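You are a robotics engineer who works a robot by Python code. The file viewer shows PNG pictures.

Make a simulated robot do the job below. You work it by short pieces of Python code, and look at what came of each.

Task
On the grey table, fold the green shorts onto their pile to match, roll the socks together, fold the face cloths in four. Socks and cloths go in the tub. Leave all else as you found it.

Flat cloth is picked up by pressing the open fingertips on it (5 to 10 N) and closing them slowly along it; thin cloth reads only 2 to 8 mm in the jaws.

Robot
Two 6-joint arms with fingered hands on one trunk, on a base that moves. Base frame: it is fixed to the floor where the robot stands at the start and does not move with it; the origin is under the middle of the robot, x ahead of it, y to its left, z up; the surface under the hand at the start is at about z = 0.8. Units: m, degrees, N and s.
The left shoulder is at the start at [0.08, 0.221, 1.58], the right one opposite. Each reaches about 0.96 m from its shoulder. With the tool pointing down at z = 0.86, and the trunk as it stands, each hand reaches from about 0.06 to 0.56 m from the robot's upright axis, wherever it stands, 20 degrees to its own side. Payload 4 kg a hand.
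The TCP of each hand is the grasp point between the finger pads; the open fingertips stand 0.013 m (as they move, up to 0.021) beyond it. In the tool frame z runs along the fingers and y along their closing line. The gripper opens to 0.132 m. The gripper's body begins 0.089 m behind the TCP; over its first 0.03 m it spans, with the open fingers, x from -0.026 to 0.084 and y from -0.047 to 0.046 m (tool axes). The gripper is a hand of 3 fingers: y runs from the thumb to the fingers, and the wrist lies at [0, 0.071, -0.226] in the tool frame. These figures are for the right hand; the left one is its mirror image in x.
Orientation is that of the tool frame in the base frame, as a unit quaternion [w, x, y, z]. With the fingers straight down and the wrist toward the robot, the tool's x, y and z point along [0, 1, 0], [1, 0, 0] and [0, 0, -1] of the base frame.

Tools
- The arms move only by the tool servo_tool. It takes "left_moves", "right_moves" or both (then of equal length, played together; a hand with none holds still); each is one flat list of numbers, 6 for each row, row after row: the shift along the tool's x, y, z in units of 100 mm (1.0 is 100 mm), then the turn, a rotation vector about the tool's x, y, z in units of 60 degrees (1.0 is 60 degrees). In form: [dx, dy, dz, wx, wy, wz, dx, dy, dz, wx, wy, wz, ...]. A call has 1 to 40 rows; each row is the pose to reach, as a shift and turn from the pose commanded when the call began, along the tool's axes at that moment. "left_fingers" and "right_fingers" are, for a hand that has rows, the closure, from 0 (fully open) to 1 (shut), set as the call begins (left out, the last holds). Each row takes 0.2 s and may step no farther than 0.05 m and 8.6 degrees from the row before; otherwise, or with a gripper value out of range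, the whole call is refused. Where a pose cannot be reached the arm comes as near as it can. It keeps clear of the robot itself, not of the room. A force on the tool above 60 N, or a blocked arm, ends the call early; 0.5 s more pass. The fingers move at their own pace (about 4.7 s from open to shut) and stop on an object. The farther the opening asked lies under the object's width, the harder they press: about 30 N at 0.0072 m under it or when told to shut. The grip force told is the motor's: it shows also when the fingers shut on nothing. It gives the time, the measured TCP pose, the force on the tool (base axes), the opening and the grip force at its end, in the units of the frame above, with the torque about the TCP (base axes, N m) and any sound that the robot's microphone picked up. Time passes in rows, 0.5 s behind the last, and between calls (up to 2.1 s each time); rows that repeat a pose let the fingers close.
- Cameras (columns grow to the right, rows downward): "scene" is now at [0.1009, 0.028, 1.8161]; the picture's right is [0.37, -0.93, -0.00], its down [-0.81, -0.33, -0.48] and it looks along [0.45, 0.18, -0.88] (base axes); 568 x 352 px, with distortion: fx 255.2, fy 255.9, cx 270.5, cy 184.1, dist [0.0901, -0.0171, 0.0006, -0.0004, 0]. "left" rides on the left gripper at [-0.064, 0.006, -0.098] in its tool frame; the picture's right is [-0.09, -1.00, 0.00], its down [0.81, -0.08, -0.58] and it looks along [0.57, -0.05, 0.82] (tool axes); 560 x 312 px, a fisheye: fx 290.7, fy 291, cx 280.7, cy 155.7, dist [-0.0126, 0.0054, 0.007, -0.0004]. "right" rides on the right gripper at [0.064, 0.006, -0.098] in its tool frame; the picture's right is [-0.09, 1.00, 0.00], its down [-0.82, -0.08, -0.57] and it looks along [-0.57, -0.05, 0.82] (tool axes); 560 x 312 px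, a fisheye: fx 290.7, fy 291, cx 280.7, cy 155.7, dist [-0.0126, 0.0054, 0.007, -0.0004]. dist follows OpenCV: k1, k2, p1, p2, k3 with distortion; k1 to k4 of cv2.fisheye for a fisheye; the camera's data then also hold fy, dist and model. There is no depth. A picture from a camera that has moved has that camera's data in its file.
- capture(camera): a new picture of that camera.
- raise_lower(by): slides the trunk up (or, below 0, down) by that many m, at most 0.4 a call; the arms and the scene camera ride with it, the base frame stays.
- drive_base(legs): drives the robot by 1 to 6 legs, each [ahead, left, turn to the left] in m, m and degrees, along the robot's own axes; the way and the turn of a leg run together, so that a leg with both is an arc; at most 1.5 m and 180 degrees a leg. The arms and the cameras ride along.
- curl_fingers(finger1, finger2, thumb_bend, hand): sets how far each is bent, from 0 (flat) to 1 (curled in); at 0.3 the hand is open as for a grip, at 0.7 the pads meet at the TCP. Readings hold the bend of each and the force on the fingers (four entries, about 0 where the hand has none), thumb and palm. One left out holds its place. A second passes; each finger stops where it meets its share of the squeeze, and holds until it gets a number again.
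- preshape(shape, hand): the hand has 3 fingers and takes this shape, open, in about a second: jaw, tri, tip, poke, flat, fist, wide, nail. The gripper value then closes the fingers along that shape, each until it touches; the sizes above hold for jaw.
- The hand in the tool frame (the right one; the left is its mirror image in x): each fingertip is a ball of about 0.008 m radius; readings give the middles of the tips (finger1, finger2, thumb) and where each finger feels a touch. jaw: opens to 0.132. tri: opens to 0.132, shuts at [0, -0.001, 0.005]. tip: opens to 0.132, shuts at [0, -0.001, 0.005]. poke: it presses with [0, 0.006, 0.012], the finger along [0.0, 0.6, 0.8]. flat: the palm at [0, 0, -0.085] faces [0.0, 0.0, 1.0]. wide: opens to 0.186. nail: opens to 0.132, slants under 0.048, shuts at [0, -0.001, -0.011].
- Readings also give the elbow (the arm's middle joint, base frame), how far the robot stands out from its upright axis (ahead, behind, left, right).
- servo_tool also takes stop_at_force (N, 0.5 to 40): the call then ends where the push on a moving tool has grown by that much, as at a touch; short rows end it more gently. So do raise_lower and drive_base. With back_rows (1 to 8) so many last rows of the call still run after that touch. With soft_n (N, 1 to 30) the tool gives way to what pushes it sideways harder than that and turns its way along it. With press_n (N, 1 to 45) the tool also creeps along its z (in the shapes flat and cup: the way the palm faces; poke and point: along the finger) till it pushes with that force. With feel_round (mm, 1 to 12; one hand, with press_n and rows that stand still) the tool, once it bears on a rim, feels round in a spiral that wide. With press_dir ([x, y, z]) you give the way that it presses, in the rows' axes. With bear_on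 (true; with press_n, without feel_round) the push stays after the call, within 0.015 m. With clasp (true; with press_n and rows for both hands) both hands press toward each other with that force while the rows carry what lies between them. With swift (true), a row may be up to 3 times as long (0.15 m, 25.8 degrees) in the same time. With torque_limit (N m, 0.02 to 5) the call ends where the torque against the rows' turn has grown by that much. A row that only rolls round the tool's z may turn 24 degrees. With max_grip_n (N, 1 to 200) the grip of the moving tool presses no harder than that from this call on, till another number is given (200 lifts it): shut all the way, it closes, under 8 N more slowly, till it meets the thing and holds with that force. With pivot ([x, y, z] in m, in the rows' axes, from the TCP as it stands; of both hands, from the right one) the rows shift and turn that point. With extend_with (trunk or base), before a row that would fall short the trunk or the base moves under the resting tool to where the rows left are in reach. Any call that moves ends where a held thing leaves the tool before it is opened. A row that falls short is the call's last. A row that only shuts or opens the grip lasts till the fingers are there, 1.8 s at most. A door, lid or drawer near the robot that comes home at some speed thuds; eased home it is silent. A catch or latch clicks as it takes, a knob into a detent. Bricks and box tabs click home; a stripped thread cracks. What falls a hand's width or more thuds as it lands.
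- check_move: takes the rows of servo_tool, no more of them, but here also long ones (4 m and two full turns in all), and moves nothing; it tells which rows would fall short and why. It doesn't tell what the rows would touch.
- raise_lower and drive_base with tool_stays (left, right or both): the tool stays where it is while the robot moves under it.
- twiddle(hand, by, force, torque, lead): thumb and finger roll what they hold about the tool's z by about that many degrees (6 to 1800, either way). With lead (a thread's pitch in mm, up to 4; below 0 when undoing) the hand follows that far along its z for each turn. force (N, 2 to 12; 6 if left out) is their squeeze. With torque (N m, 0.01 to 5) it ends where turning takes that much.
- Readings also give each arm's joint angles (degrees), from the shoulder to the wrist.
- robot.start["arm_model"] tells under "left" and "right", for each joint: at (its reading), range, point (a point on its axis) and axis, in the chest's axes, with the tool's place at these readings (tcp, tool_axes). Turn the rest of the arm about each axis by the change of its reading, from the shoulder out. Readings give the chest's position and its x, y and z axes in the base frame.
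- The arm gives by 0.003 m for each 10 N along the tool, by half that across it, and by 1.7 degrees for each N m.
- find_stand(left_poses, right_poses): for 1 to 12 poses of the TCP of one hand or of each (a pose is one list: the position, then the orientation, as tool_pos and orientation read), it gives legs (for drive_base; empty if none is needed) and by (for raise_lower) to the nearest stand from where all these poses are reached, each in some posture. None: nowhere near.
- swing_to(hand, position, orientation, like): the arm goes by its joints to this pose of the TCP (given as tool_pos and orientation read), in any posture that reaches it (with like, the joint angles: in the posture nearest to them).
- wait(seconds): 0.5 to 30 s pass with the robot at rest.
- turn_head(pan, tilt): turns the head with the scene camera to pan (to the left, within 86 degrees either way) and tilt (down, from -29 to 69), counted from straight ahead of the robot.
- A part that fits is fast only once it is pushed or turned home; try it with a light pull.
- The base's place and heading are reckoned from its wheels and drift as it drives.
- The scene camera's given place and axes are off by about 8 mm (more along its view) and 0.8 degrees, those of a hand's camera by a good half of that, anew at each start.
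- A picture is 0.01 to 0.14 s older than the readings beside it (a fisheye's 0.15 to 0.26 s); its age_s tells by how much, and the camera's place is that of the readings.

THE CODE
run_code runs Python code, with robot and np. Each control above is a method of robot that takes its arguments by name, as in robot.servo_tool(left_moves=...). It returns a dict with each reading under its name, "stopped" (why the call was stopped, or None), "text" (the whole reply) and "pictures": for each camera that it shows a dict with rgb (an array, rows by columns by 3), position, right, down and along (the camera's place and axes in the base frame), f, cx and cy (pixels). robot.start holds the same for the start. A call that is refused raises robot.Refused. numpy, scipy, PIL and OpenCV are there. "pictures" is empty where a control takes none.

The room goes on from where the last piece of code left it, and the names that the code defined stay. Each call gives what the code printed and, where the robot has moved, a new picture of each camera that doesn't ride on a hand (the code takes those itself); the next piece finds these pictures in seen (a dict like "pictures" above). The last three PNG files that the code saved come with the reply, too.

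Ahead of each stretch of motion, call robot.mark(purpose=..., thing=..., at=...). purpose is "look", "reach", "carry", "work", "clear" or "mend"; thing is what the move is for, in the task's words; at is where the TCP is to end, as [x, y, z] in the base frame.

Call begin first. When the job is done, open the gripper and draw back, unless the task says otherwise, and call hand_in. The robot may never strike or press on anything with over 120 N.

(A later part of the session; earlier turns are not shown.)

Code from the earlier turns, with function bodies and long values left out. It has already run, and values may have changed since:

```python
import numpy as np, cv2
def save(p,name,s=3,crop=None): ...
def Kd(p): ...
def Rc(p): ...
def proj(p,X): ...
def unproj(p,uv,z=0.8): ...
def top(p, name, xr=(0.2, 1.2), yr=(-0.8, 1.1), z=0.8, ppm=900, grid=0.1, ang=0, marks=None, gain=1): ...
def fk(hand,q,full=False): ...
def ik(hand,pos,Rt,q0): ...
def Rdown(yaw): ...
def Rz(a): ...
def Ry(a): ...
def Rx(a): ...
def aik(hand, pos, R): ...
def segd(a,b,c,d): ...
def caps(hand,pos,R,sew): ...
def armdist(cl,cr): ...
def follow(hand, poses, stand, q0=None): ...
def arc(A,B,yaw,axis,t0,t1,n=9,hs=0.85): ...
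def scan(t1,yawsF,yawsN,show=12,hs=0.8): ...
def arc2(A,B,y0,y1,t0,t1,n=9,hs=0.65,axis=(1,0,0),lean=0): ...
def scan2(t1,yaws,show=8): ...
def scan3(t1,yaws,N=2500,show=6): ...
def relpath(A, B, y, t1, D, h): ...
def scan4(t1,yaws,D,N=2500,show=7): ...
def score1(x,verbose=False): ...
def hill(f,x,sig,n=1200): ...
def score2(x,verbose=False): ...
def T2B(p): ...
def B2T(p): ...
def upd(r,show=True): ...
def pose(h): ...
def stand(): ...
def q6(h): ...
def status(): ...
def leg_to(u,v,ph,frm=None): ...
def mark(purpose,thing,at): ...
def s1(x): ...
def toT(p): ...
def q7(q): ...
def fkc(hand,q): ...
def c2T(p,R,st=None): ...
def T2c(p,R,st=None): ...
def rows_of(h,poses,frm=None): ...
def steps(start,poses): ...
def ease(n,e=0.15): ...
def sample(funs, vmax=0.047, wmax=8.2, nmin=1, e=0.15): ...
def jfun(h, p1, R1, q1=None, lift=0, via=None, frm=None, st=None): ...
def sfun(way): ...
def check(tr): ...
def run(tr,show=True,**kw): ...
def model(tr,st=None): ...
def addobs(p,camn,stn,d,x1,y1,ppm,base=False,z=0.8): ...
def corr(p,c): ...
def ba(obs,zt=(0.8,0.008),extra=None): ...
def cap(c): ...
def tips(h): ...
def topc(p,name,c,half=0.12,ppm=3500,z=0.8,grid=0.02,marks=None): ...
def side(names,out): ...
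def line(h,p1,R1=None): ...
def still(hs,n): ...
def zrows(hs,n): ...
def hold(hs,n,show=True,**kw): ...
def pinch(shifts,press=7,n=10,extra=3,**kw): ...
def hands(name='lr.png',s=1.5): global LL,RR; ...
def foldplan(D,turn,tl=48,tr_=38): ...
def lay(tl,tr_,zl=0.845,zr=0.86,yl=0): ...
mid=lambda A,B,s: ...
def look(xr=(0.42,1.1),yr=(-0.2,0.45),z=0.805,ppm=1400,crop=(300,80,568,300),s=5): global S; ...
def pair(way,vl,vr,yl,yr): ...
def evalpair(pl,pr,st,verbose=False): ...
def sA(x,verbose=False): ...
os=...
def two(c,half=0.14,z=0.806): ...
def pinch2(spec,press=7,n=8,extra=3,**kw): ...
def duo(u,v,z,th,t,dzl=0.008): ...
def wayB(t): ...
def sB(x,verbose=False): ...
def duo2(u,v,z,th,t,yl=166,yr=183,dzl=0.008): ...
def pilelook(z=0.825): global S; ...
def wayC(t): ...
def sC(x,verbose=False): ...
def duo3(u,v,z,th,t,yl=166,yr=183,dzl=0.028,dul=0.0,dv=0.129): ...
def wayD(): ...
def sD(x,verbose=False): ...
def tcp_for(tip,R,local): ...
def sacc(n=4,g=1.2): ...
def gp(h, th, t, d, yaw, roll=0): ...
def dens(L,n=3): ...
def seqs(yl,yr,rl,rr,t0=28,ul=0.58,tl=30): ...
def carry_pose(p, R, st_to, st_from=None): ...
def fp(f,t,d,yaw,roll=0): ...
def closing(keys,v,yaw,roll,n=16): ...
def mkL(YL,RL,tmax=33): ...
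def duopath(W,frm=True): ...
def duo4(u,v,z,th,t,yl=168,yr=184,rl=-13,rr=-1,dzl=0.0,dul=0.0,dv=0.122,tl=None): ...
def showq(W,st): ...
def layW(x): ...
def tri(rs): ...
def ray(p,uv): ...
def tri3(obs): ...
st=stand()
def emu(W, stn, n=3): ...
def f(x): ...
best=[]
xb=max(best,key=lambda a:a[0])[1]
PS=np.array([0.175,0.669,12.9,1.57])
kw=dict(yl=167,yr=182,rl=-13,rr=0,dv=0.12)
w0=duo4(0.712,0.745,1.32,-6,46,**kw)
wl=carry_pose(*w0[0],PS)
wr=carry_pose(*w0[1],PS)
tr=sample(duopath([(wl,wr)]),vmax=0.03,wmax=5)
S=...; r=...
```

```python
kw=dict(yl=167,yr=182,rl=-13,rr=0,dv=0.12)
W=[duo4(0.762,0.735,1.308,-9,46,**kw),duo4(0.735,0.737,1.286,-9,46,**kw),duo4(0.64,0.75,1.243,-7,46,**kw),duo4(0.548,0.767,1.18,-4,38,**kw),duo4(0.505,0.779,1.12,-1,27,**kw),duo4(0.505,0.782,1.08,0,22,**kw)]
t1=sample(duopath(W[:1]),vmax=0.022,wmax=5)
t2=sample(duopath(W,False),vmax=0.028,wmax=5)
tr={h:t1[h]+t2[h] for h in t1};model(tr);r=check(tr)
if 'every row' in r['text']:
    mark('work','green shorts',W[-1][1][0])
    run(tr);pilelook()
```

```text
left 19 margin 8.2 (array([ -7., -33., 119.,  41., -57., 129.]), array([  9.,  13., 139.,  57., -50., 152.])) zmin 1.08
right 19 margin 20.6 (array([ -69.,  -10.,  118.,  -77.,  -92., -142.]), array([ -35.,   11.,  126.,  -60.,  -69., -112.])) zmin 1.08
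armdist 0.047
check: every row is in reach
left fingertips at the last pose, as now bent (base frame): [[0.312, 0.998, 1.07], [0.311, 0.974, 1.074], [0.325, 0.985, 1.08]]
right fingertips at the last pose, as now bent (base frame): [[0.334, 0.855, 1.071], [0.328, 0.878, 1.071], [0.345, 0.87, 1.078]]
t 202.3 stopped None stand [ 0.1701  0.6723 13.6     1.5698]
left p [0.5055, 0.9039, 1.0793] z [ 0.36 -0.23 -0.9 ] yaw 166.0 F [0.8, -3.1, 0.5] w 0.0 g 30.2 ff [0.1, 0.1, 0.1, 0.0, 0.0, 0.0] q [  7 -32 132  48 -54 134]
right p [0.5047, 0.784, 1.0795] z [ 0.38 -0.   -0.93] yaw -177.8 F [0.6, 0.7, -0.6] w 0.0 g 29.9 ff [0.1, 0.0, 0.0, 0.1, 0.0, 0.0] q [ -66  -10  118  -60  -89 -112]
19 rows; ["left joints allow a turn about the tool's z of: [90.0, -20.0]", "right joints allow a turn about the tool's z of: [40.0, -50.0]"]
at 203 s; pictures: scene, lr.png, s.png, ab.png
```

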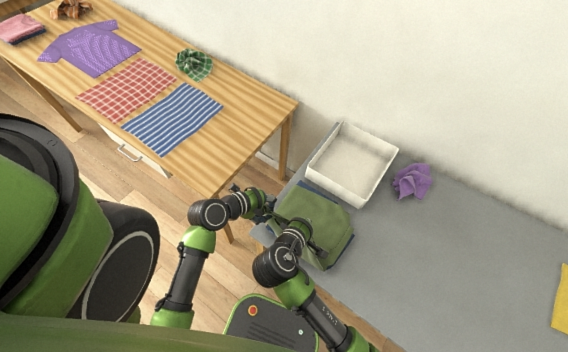

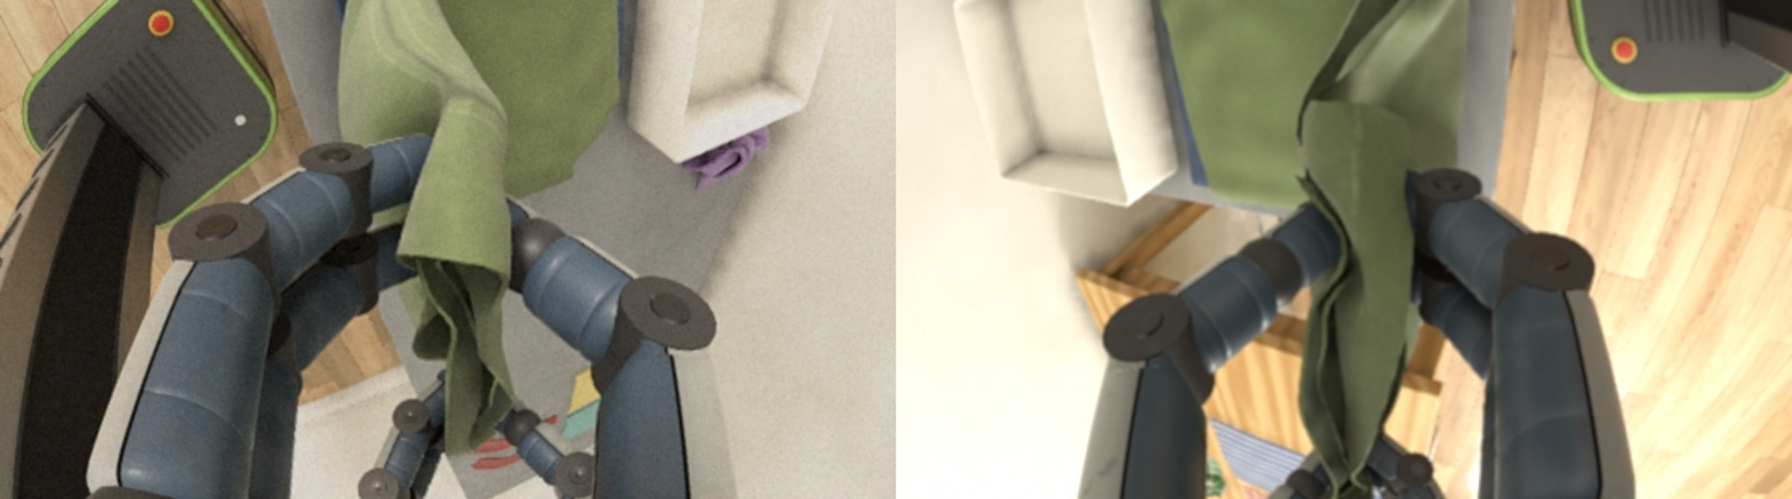

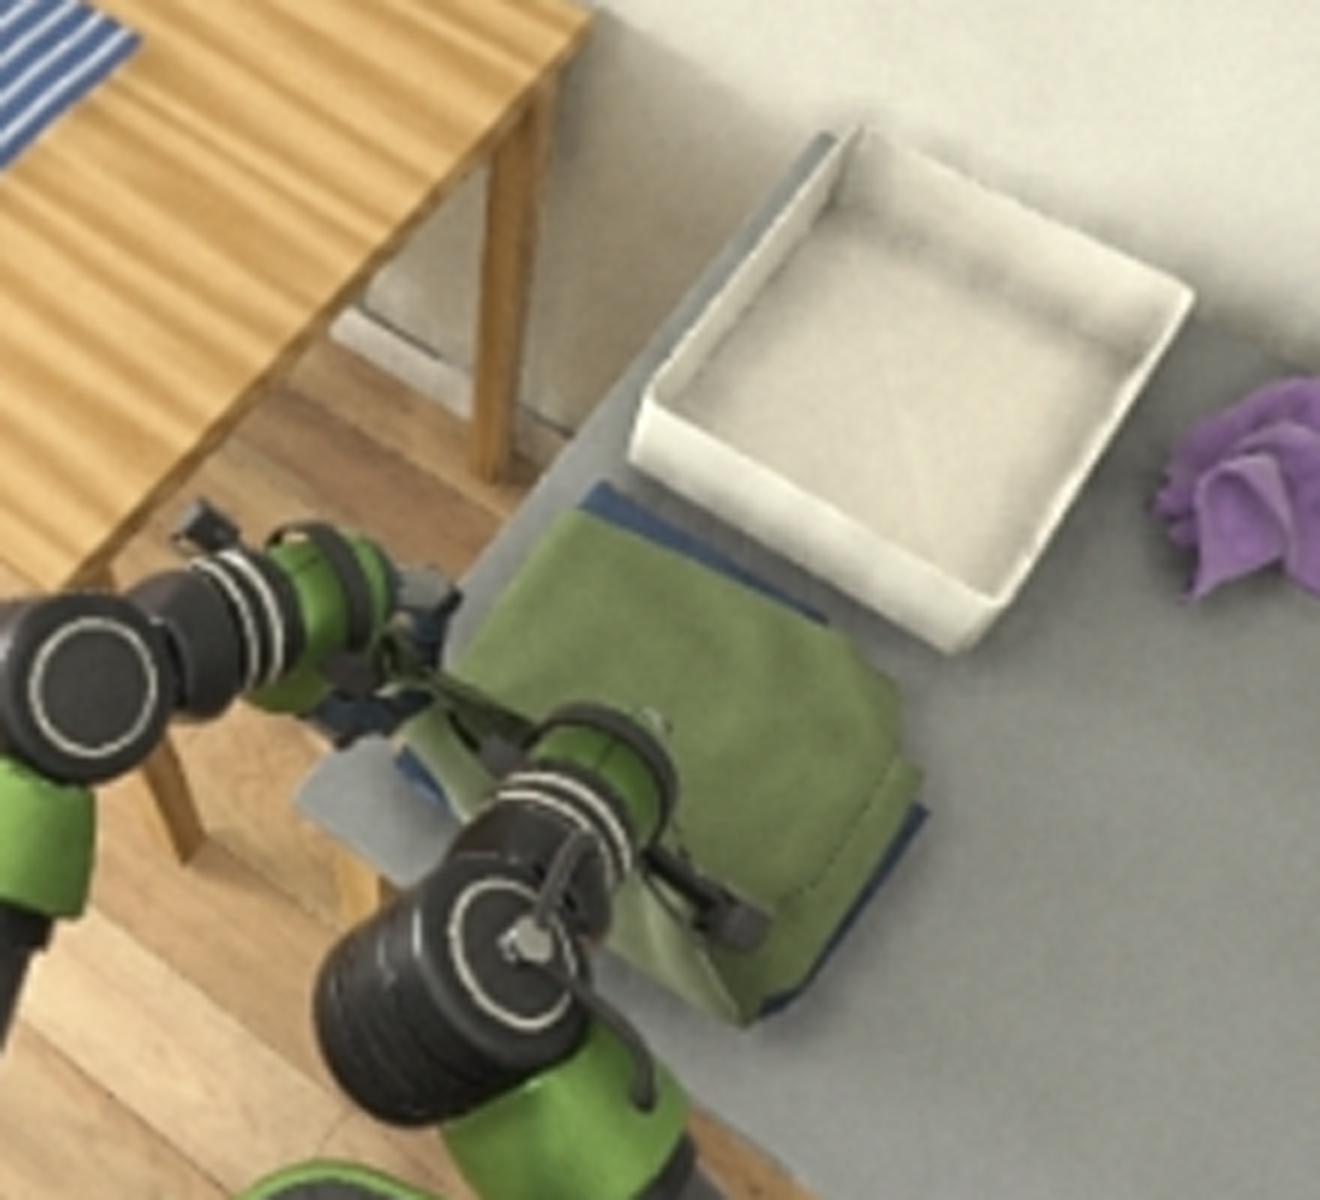

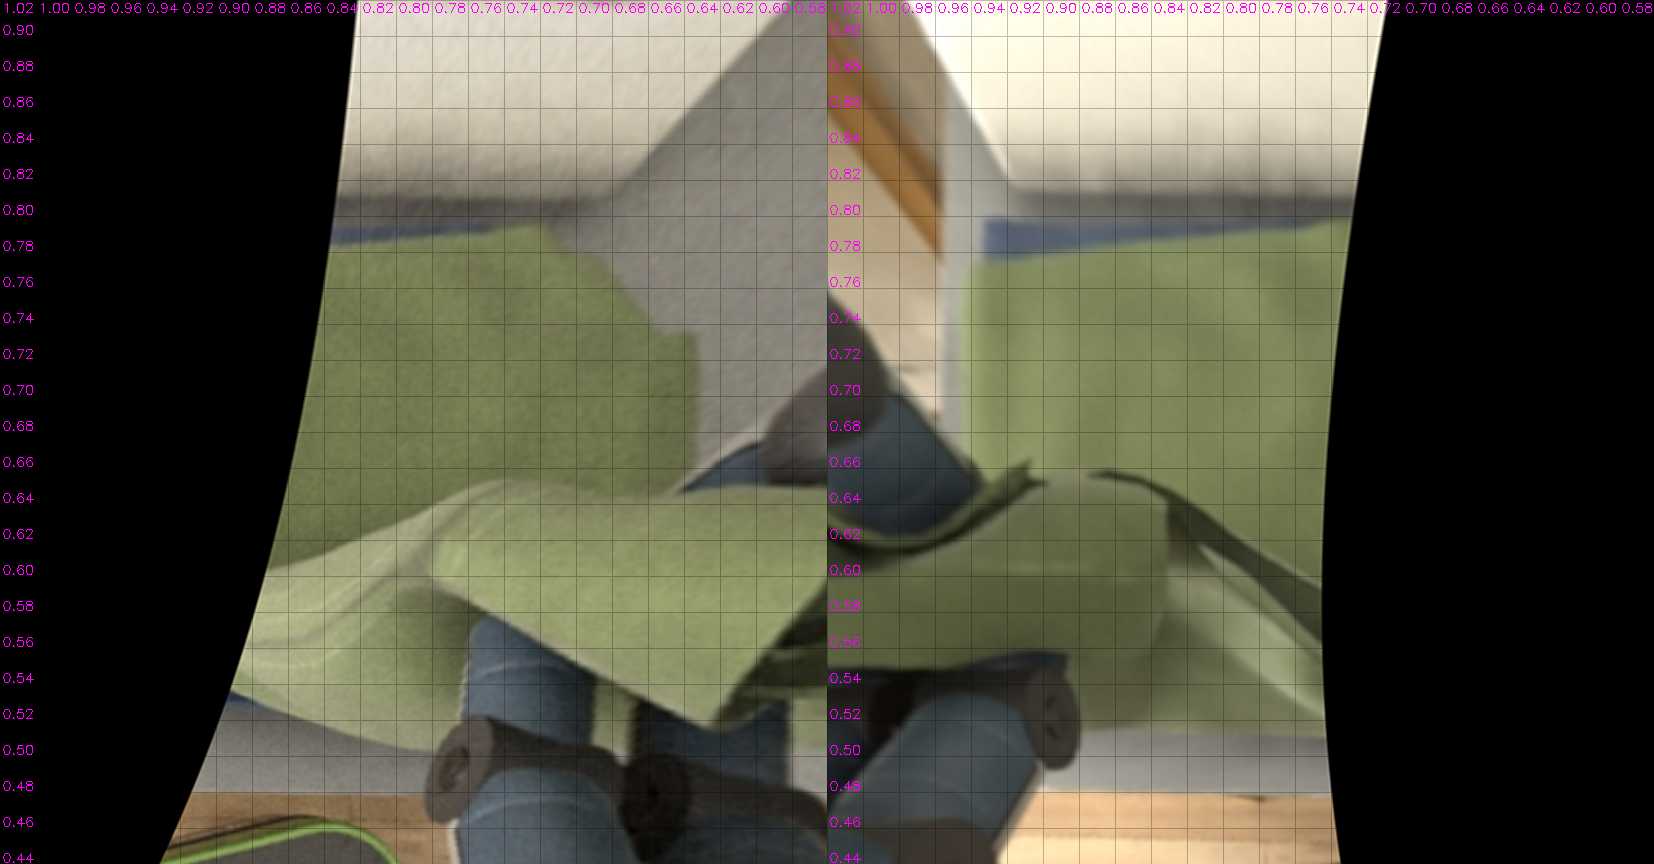

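```python
W=[duo4(0.53,0.783,1.037,0,18,**kw),duo4(0.60,0.783,0.978,0,14,**kw),duo4(0.675,0.783,0.912,0,9,**kw),duo4(0.728,0.783,0.868,0,6,**kw),duo4(0.748,0.783,0.856,0,5,**kw)]
tr=sample(duopath(W),vmax=0.026,wmax=5);model(tr);r=check(tr)
if 'every row' in r['text']:
    mark('work','green shorts',W[-1][1][0])
    run(tr);pilelook(0.835)
```

```text
left 14 margin 17.5 (array([ -6., -30.,  45.,  40., -54., 128.]), array([  7.,  22., 129.,  49., -32., 141.])) zmin 0.856
right 14 margin 26.1 (array([ -64.,   -9.,   48.,  -58.,  -87., -117.]), array([ -27.,   21.,  116.,  -43.,  -40., -112.])) zmin 0.856
armdist 0.047
check: every row is in reach
left fingertips at the last pose, as now bent (base frame): [[0.547, 1.046, 0.847], [0.548, 1.023, 0.853], [0.562, 1.034, 0.855]]
right fingertips at the last pose, as now bent (base frame): [[0.57, 0.903, 0.849], [0.564, 0.926, 0.85], [0.582, 0.918, 0.852]]
t 206.2 stopped None stand [ 0.17    0.6722 13.6     1.57  ]
left p [0.7469, 0.904, 0.858] z [ 0.09 -0.22 -0.97] yaw 167.3 F [-1.6, -3.2, 5.0] w 0.0 g 29.6 ff [0.0, 0.0, 0.1, 0.0, 0.1, 0.0] q [ -6  20  48  47 -33 130]
right p [0.7475, 0.7852, 0.8587] z [ 0.08  0.01 -1.  ] yaw -177.9 F [-2.8, 0.8, 8.0] w 0.0 g 29.9 ff [0.0, 0.0, 0.0, 0.0, 0.0, 0.1] q [ -26   19   51  -42  -40 -116]
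14 rows; ["left joints allow a turn about the tool's z of: [40.0, -20.0]", "right joints allow a turn about the tool's z of: [50.0, -30.0]"]
at 207 s; pictures: scene, lr.png, s.png, ab.png
```

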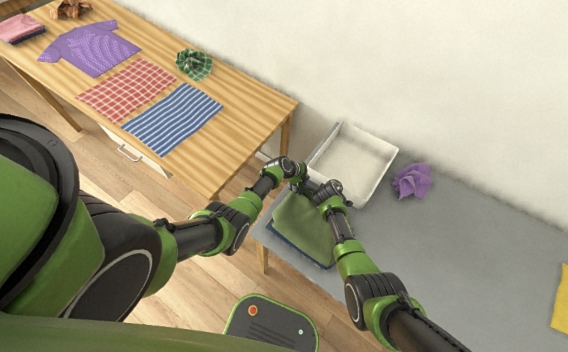

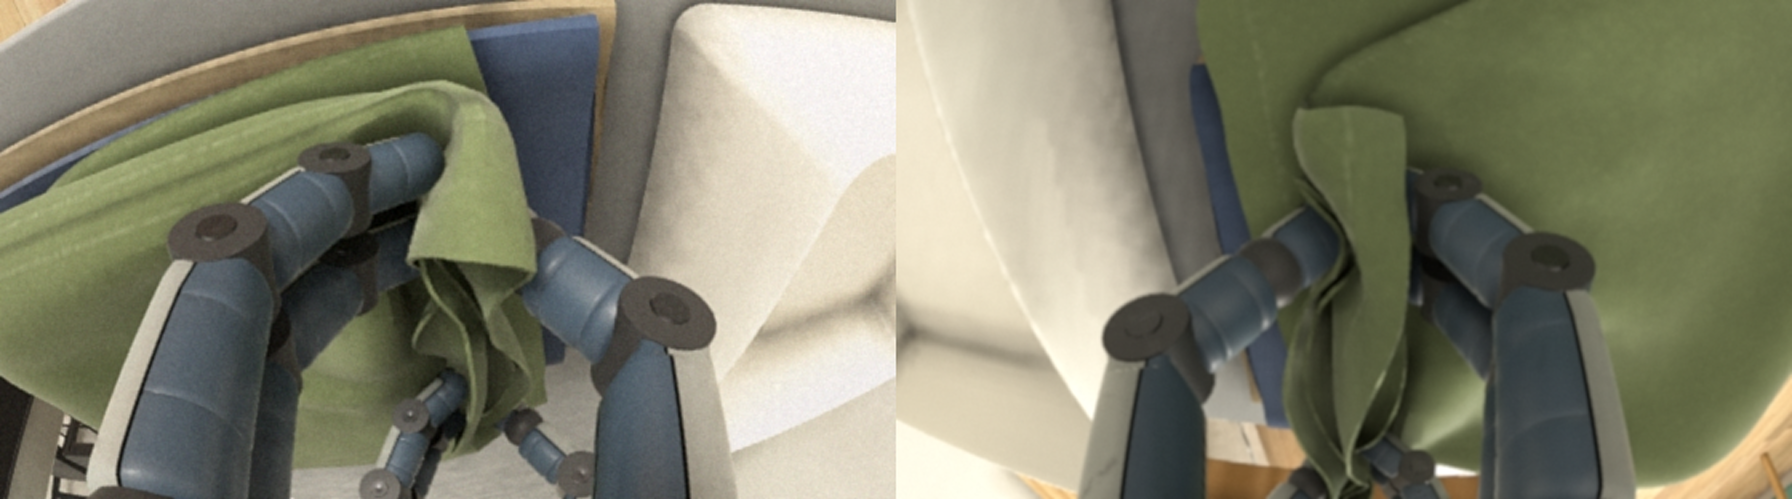

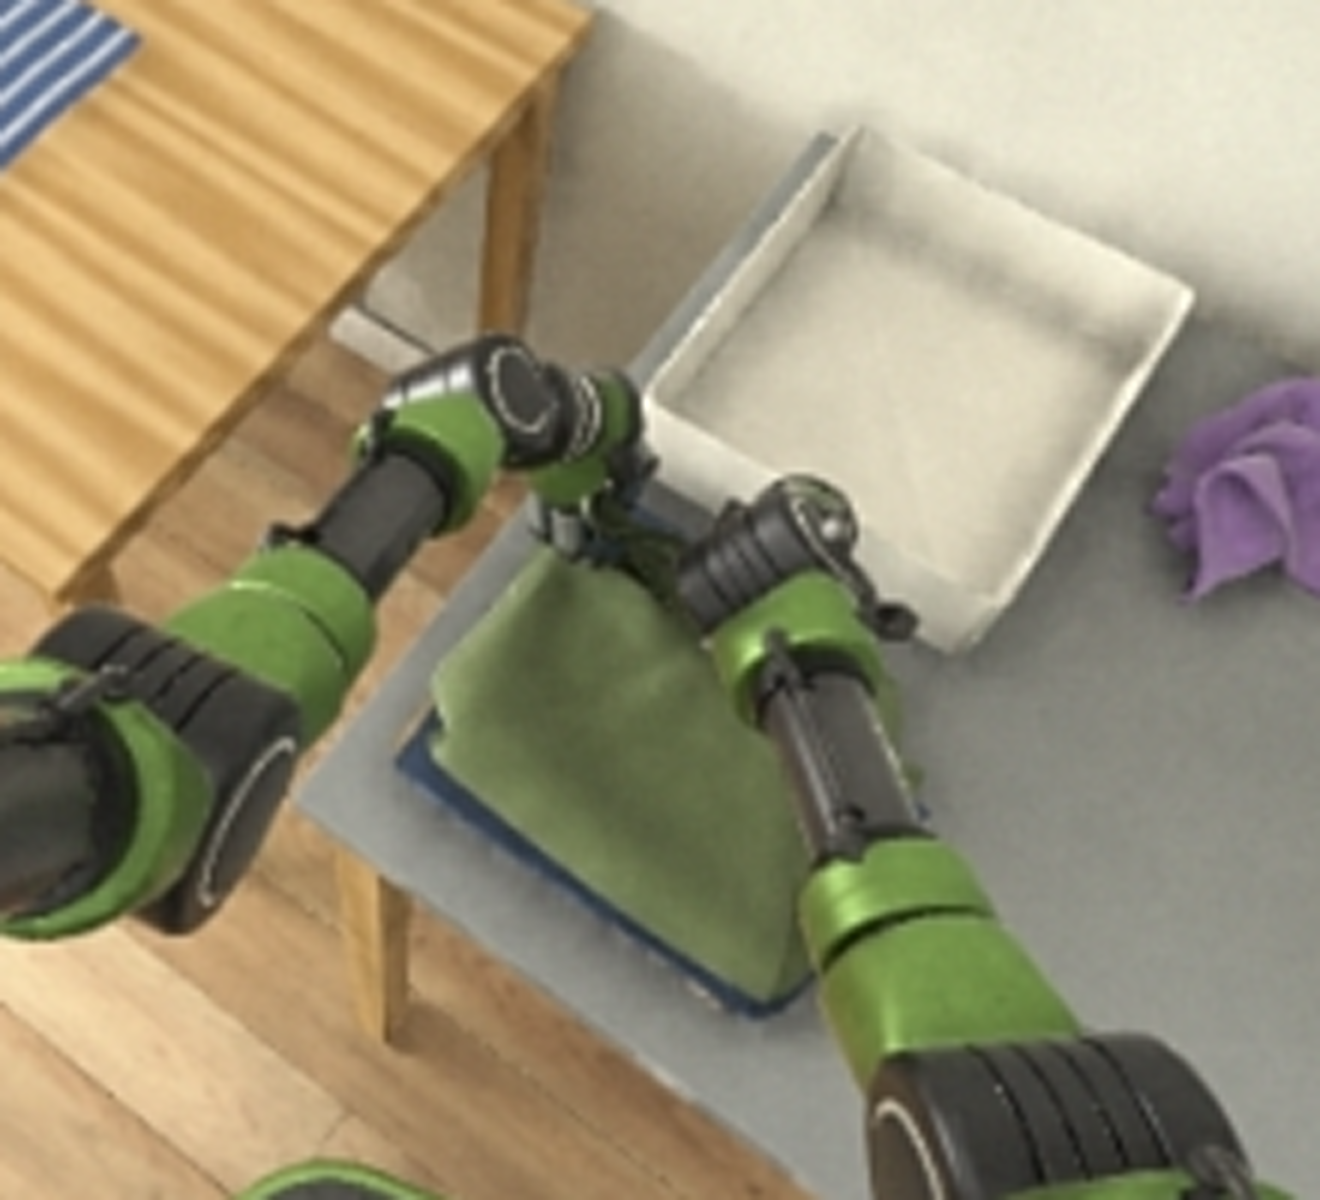

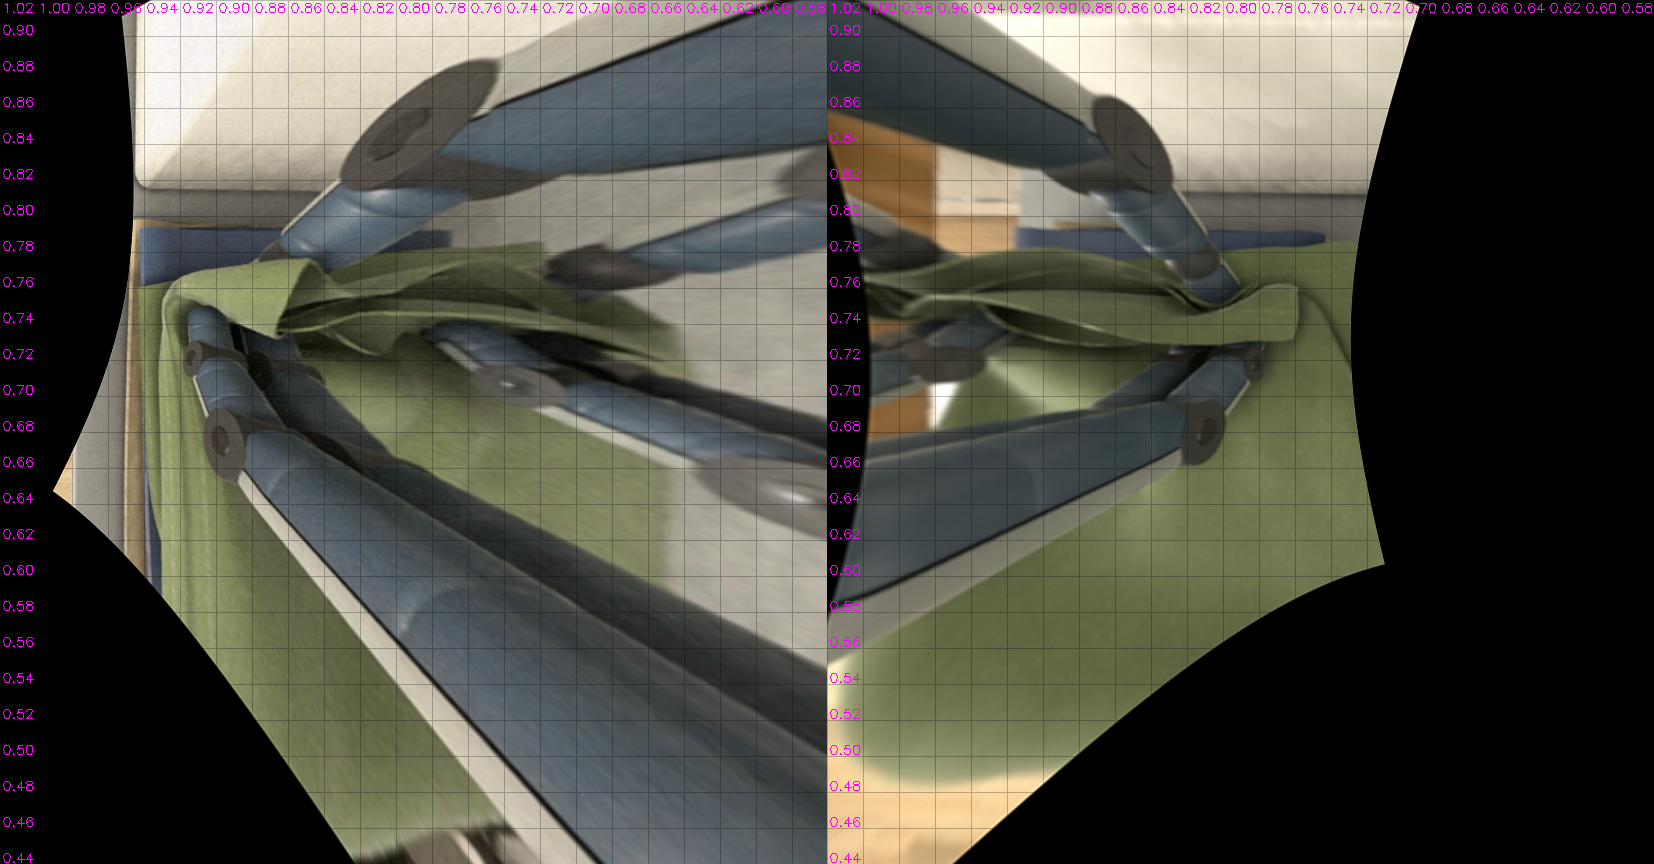

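```python
dd_=0.034
def rel(u,z,t):
    return fp((u,0.905,z+0.002),t,dd_,169,-13),fp((u,0.785,z),t,dd_,182,0)
W=[rel(0.739,0.858,7),rel(0.755,0.861,14),rel(0.772,0.859,21),rel(0.784,0.853,24)]
t0_=sample(duopath(W[:1]),nmin=3)
t1=sample(duopath(W,False),vmax=0.009,wmax=4)
W2=[W[-1],rel(0.783,0.885,22),rel(0.765,0.93,18)]
t2=sample(duopath(W2,False),vmax=0.03,wmax=5)
tr={h:t0_[h]+t1[h]+t2[h] for h in t1};model(tr);r=check(tr)
print([ (W[-1][k][0]+W[-1][k][1]@[0,-dd_/2,0.004]).round(3) for k in(0,1)])
if 'every row' in r['text']:
    mark('work','green shorts',W[-1][1][0])
    run(tr,left_fingers=0.865,right_fingers=0.865);pilelook(0.845)
```

```text
left 12 margin 15.7 (array([ -6.,  14.,  38.,  47., -33.,  78.]), array([ -6.,  23.,  68.,  98., -24., 133.])) zmin 0.861
right 12 margin 15.9 (array([ -28.,   15.,   38.,  -85.,  -44., -115.]), array([-27.,  23.,  68., -44., -36., -77.])) zmin 0.861
armdist 0.044
check: every row is in reach
left fingertips at the last pose, as now bent (base frame): [[0.579, 1.051, 0.931], [0.581, 1.028, 0.936], [0.594, 1.04, 0.941]]
right fingertips at the last pose, as now bent (base frame): [[0.603, 0.91, 0.929], [0.595, 0.933, 0.929], [0.614, 0.925, 0.935]]
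[array([0.813, 0.899, 0.871]), array([0.815, 0.786, 0.868])]
t 210.5 stopped None stand [ 0.1701  0.6723 13.6     1.5698]
left p [0.7801, 0.9031, 0.941] z [ 0.3  -0.22 -0.93] yaw 168.6 F [0.7, -1.6, 0.2] w 0.0186 g 0.0 ff [0.0, 0.0, 0.0, 0.0, 0.1, 0.0] q [ -6  13  69  46 -33 134]
right p [0.7794, 0.7842, 0.9374] z [ 0.31 -0.   -0.95] yaw -177.9 F [0.4, -0.6, -0.1] w 0.0188 g 0.0 ff [0.0, 0.0, 0.0, 0.0, 0.0, 0.0] q [ -28   13   70  -51  -45 -115]
12 rows; ["left joints allow a turn about the tool's z of: [330.0, -10.0]", "right joints allow a turn about the tool's z of: [320.0, -30.0]"]
at 211 s; pictures: scene, lr.png, s.png, ab.png
```

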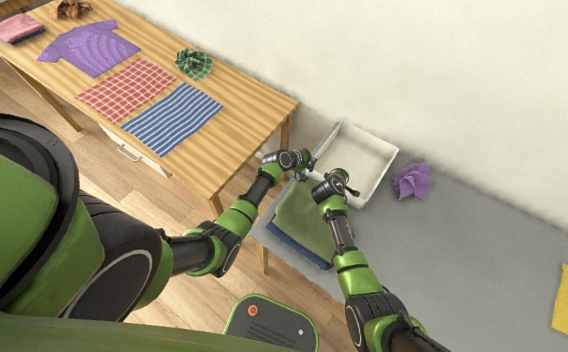

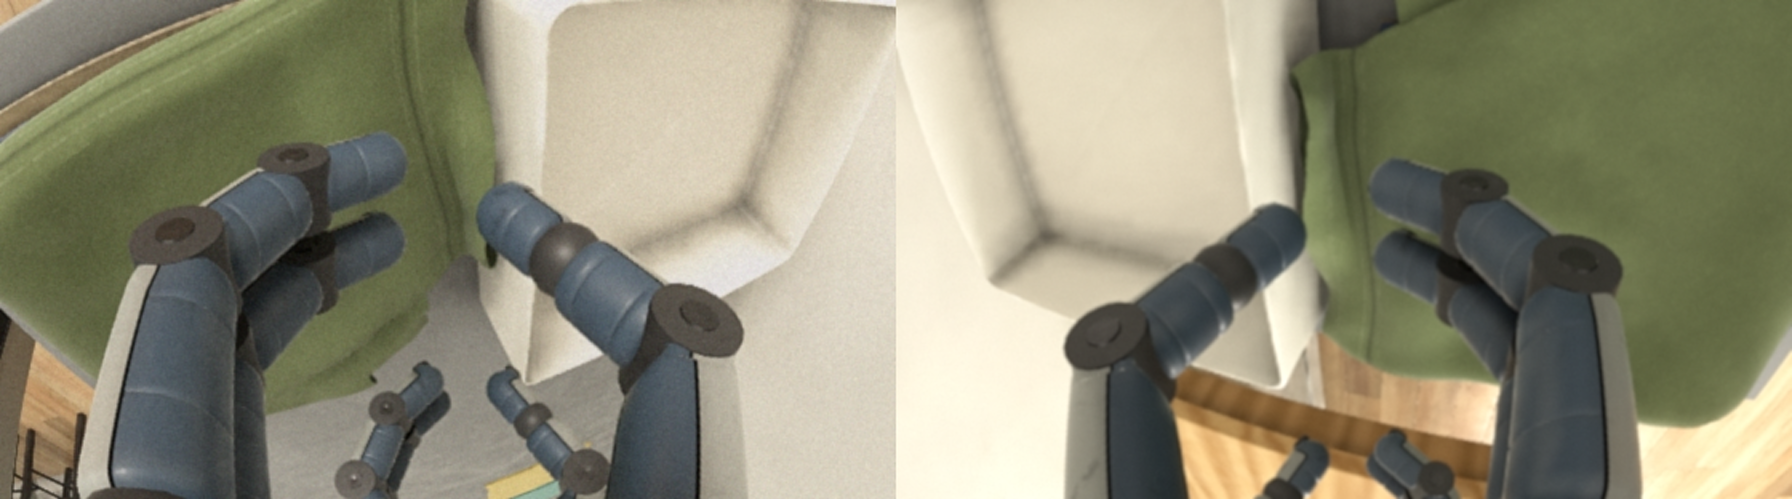

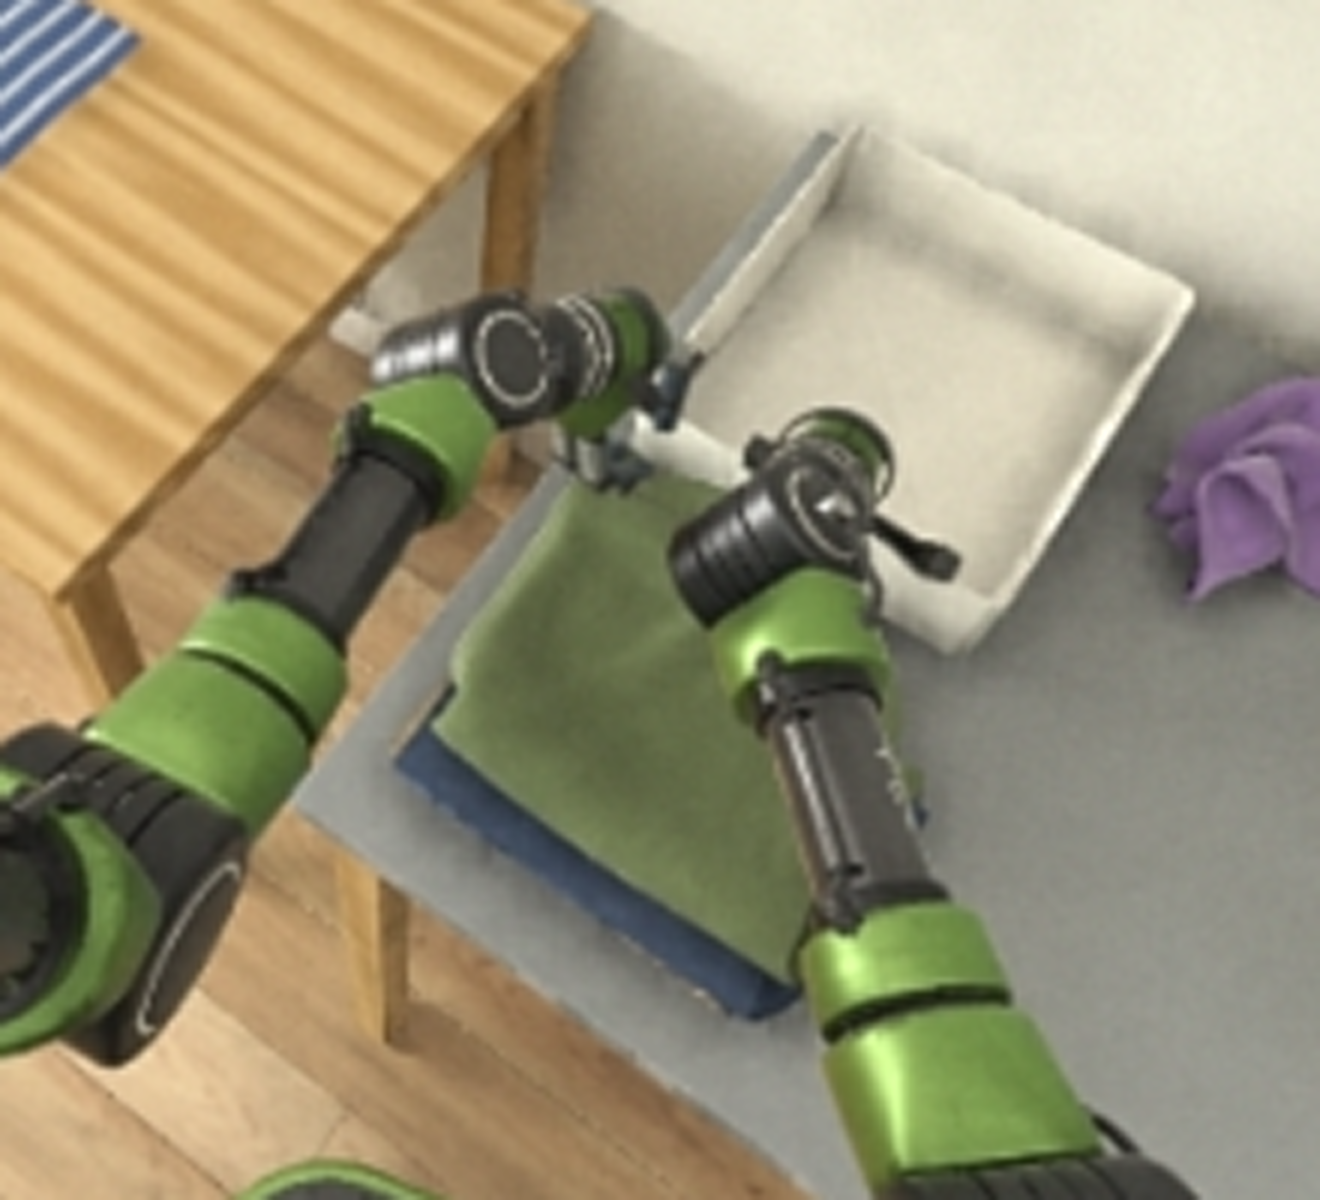

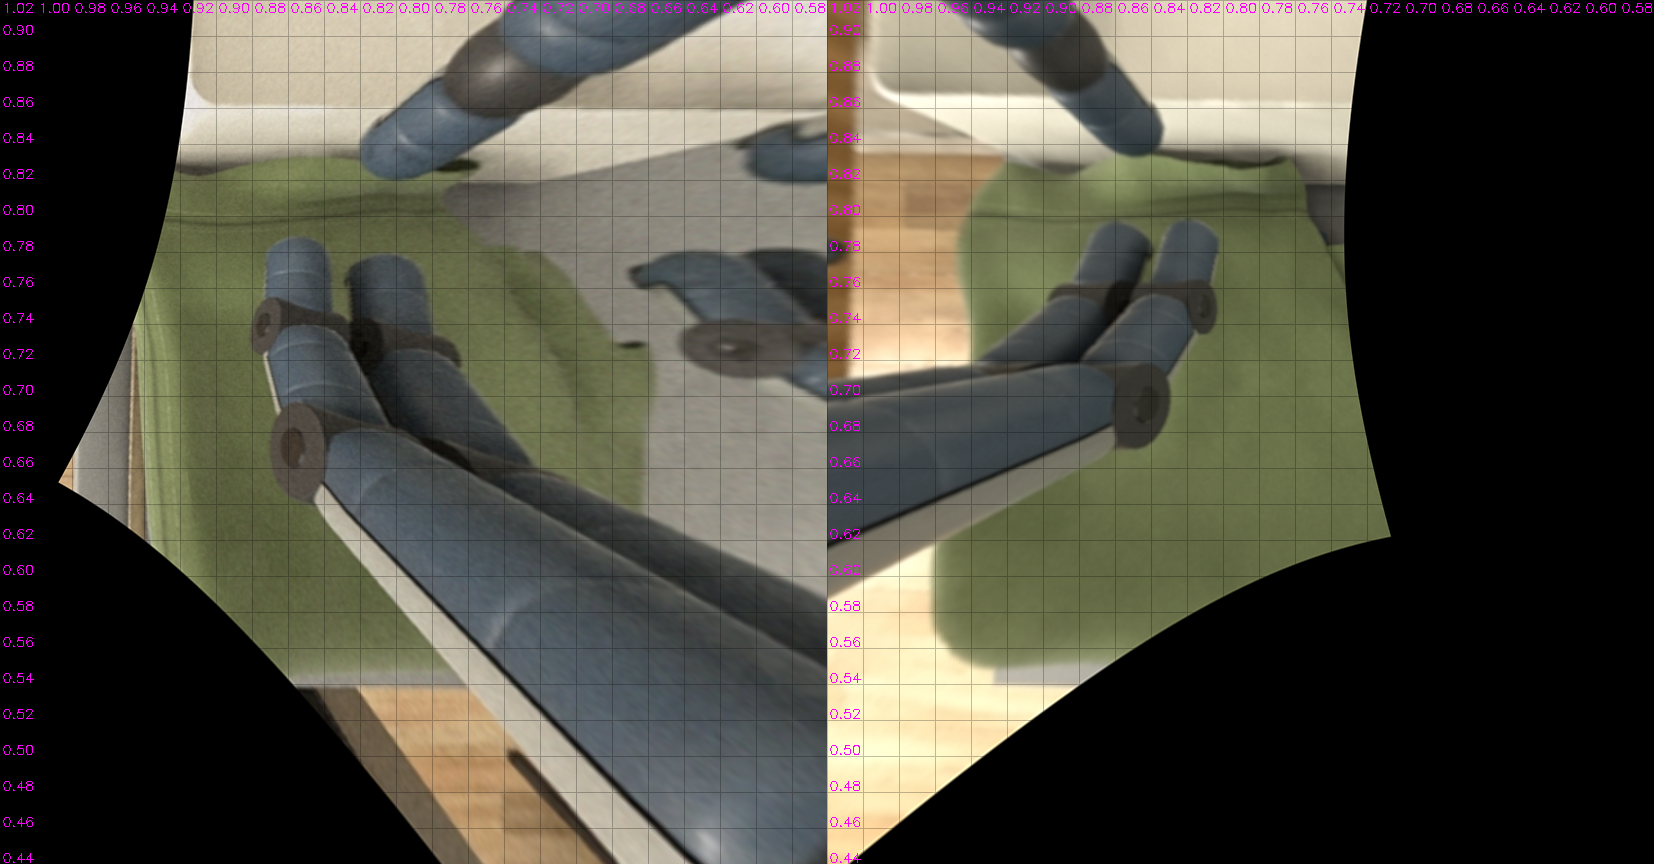

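```python
RLp=Ry(-12)@Rx(-10)@Rdown(170);RRp=Ry(-12)@Rdown(180)
tr=sample({'left':line('left',(0.575,0.875,0.935),RLp),'right':line('right',(0.575,0.725,0.935),RRp)},vmax=0.04);model(tr);r=check(tr)
if 'every row' in r['text']:
    mark('mend','green shorts',tr['right'][-1][0])
    run(tr,left_fingers=0.55,right_fingers=0.55);pilelook(0.845)
```

```text
left 6 margin 20.9 (array([ -9., -16.,  74.,  30., -38., 137.]), array([ -6.,   9., 102.,  44., -34., 151.])) zmin 0.935
right 6 margin 42.1 (array([ -43.,  -12.,   73.,  -50.,  -63., -116.]), array([ -29.,   10.,   99.,  -48.,  -47., -110.])) zmin 0.935
armdist 0.049
check: every row is in reach
left fingertips at the last pose, as now bent (base frame): [[0.374, 0.983, 0.925], [0.373, 0.959, 0.928], [0.407, 0.972, 0.936]]
right fingertips at the last pose, as now bent (base frame): [[0.407, 0.81, 0.925], [0.402, 0.833, 0.925], [0.438, 0.828, 0.934]]
t 212.4 stopped None stand [ 0.1701  0.6723 13.6     1.5698]
left p [0.5754, 0.875, 0.9355] z [ 0.2  -0.17 -0.96] yaw 169.8 F [0.2, -1.4, 0.1] w 0.0589 g 0.1 ff [0.1, 0.0, 0.0, 0.0, 0.0, 0.1] q [-10 -17 103  29 -37 152]
right p [0.5763, 0.7243, 0.9336] z [ 0.21  0.   -0.98] yaw -179.9 F [-0.1, -0.2, 0.1] w 0.0594 g 0.0 ff [0.0, 0.1, 0.0, 0.0, 0.0, 0.0] q [ -43  -13  100  -49  -62 -109]
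6 rows; ["left joints allow a turn about the tool's z of: [130.0, -10.0]", "right joints allow a turn about the tool's z of: [90.0, -40.0]"]
at 212 s; pictures: scene, lr.png, s.png, ab.png
```

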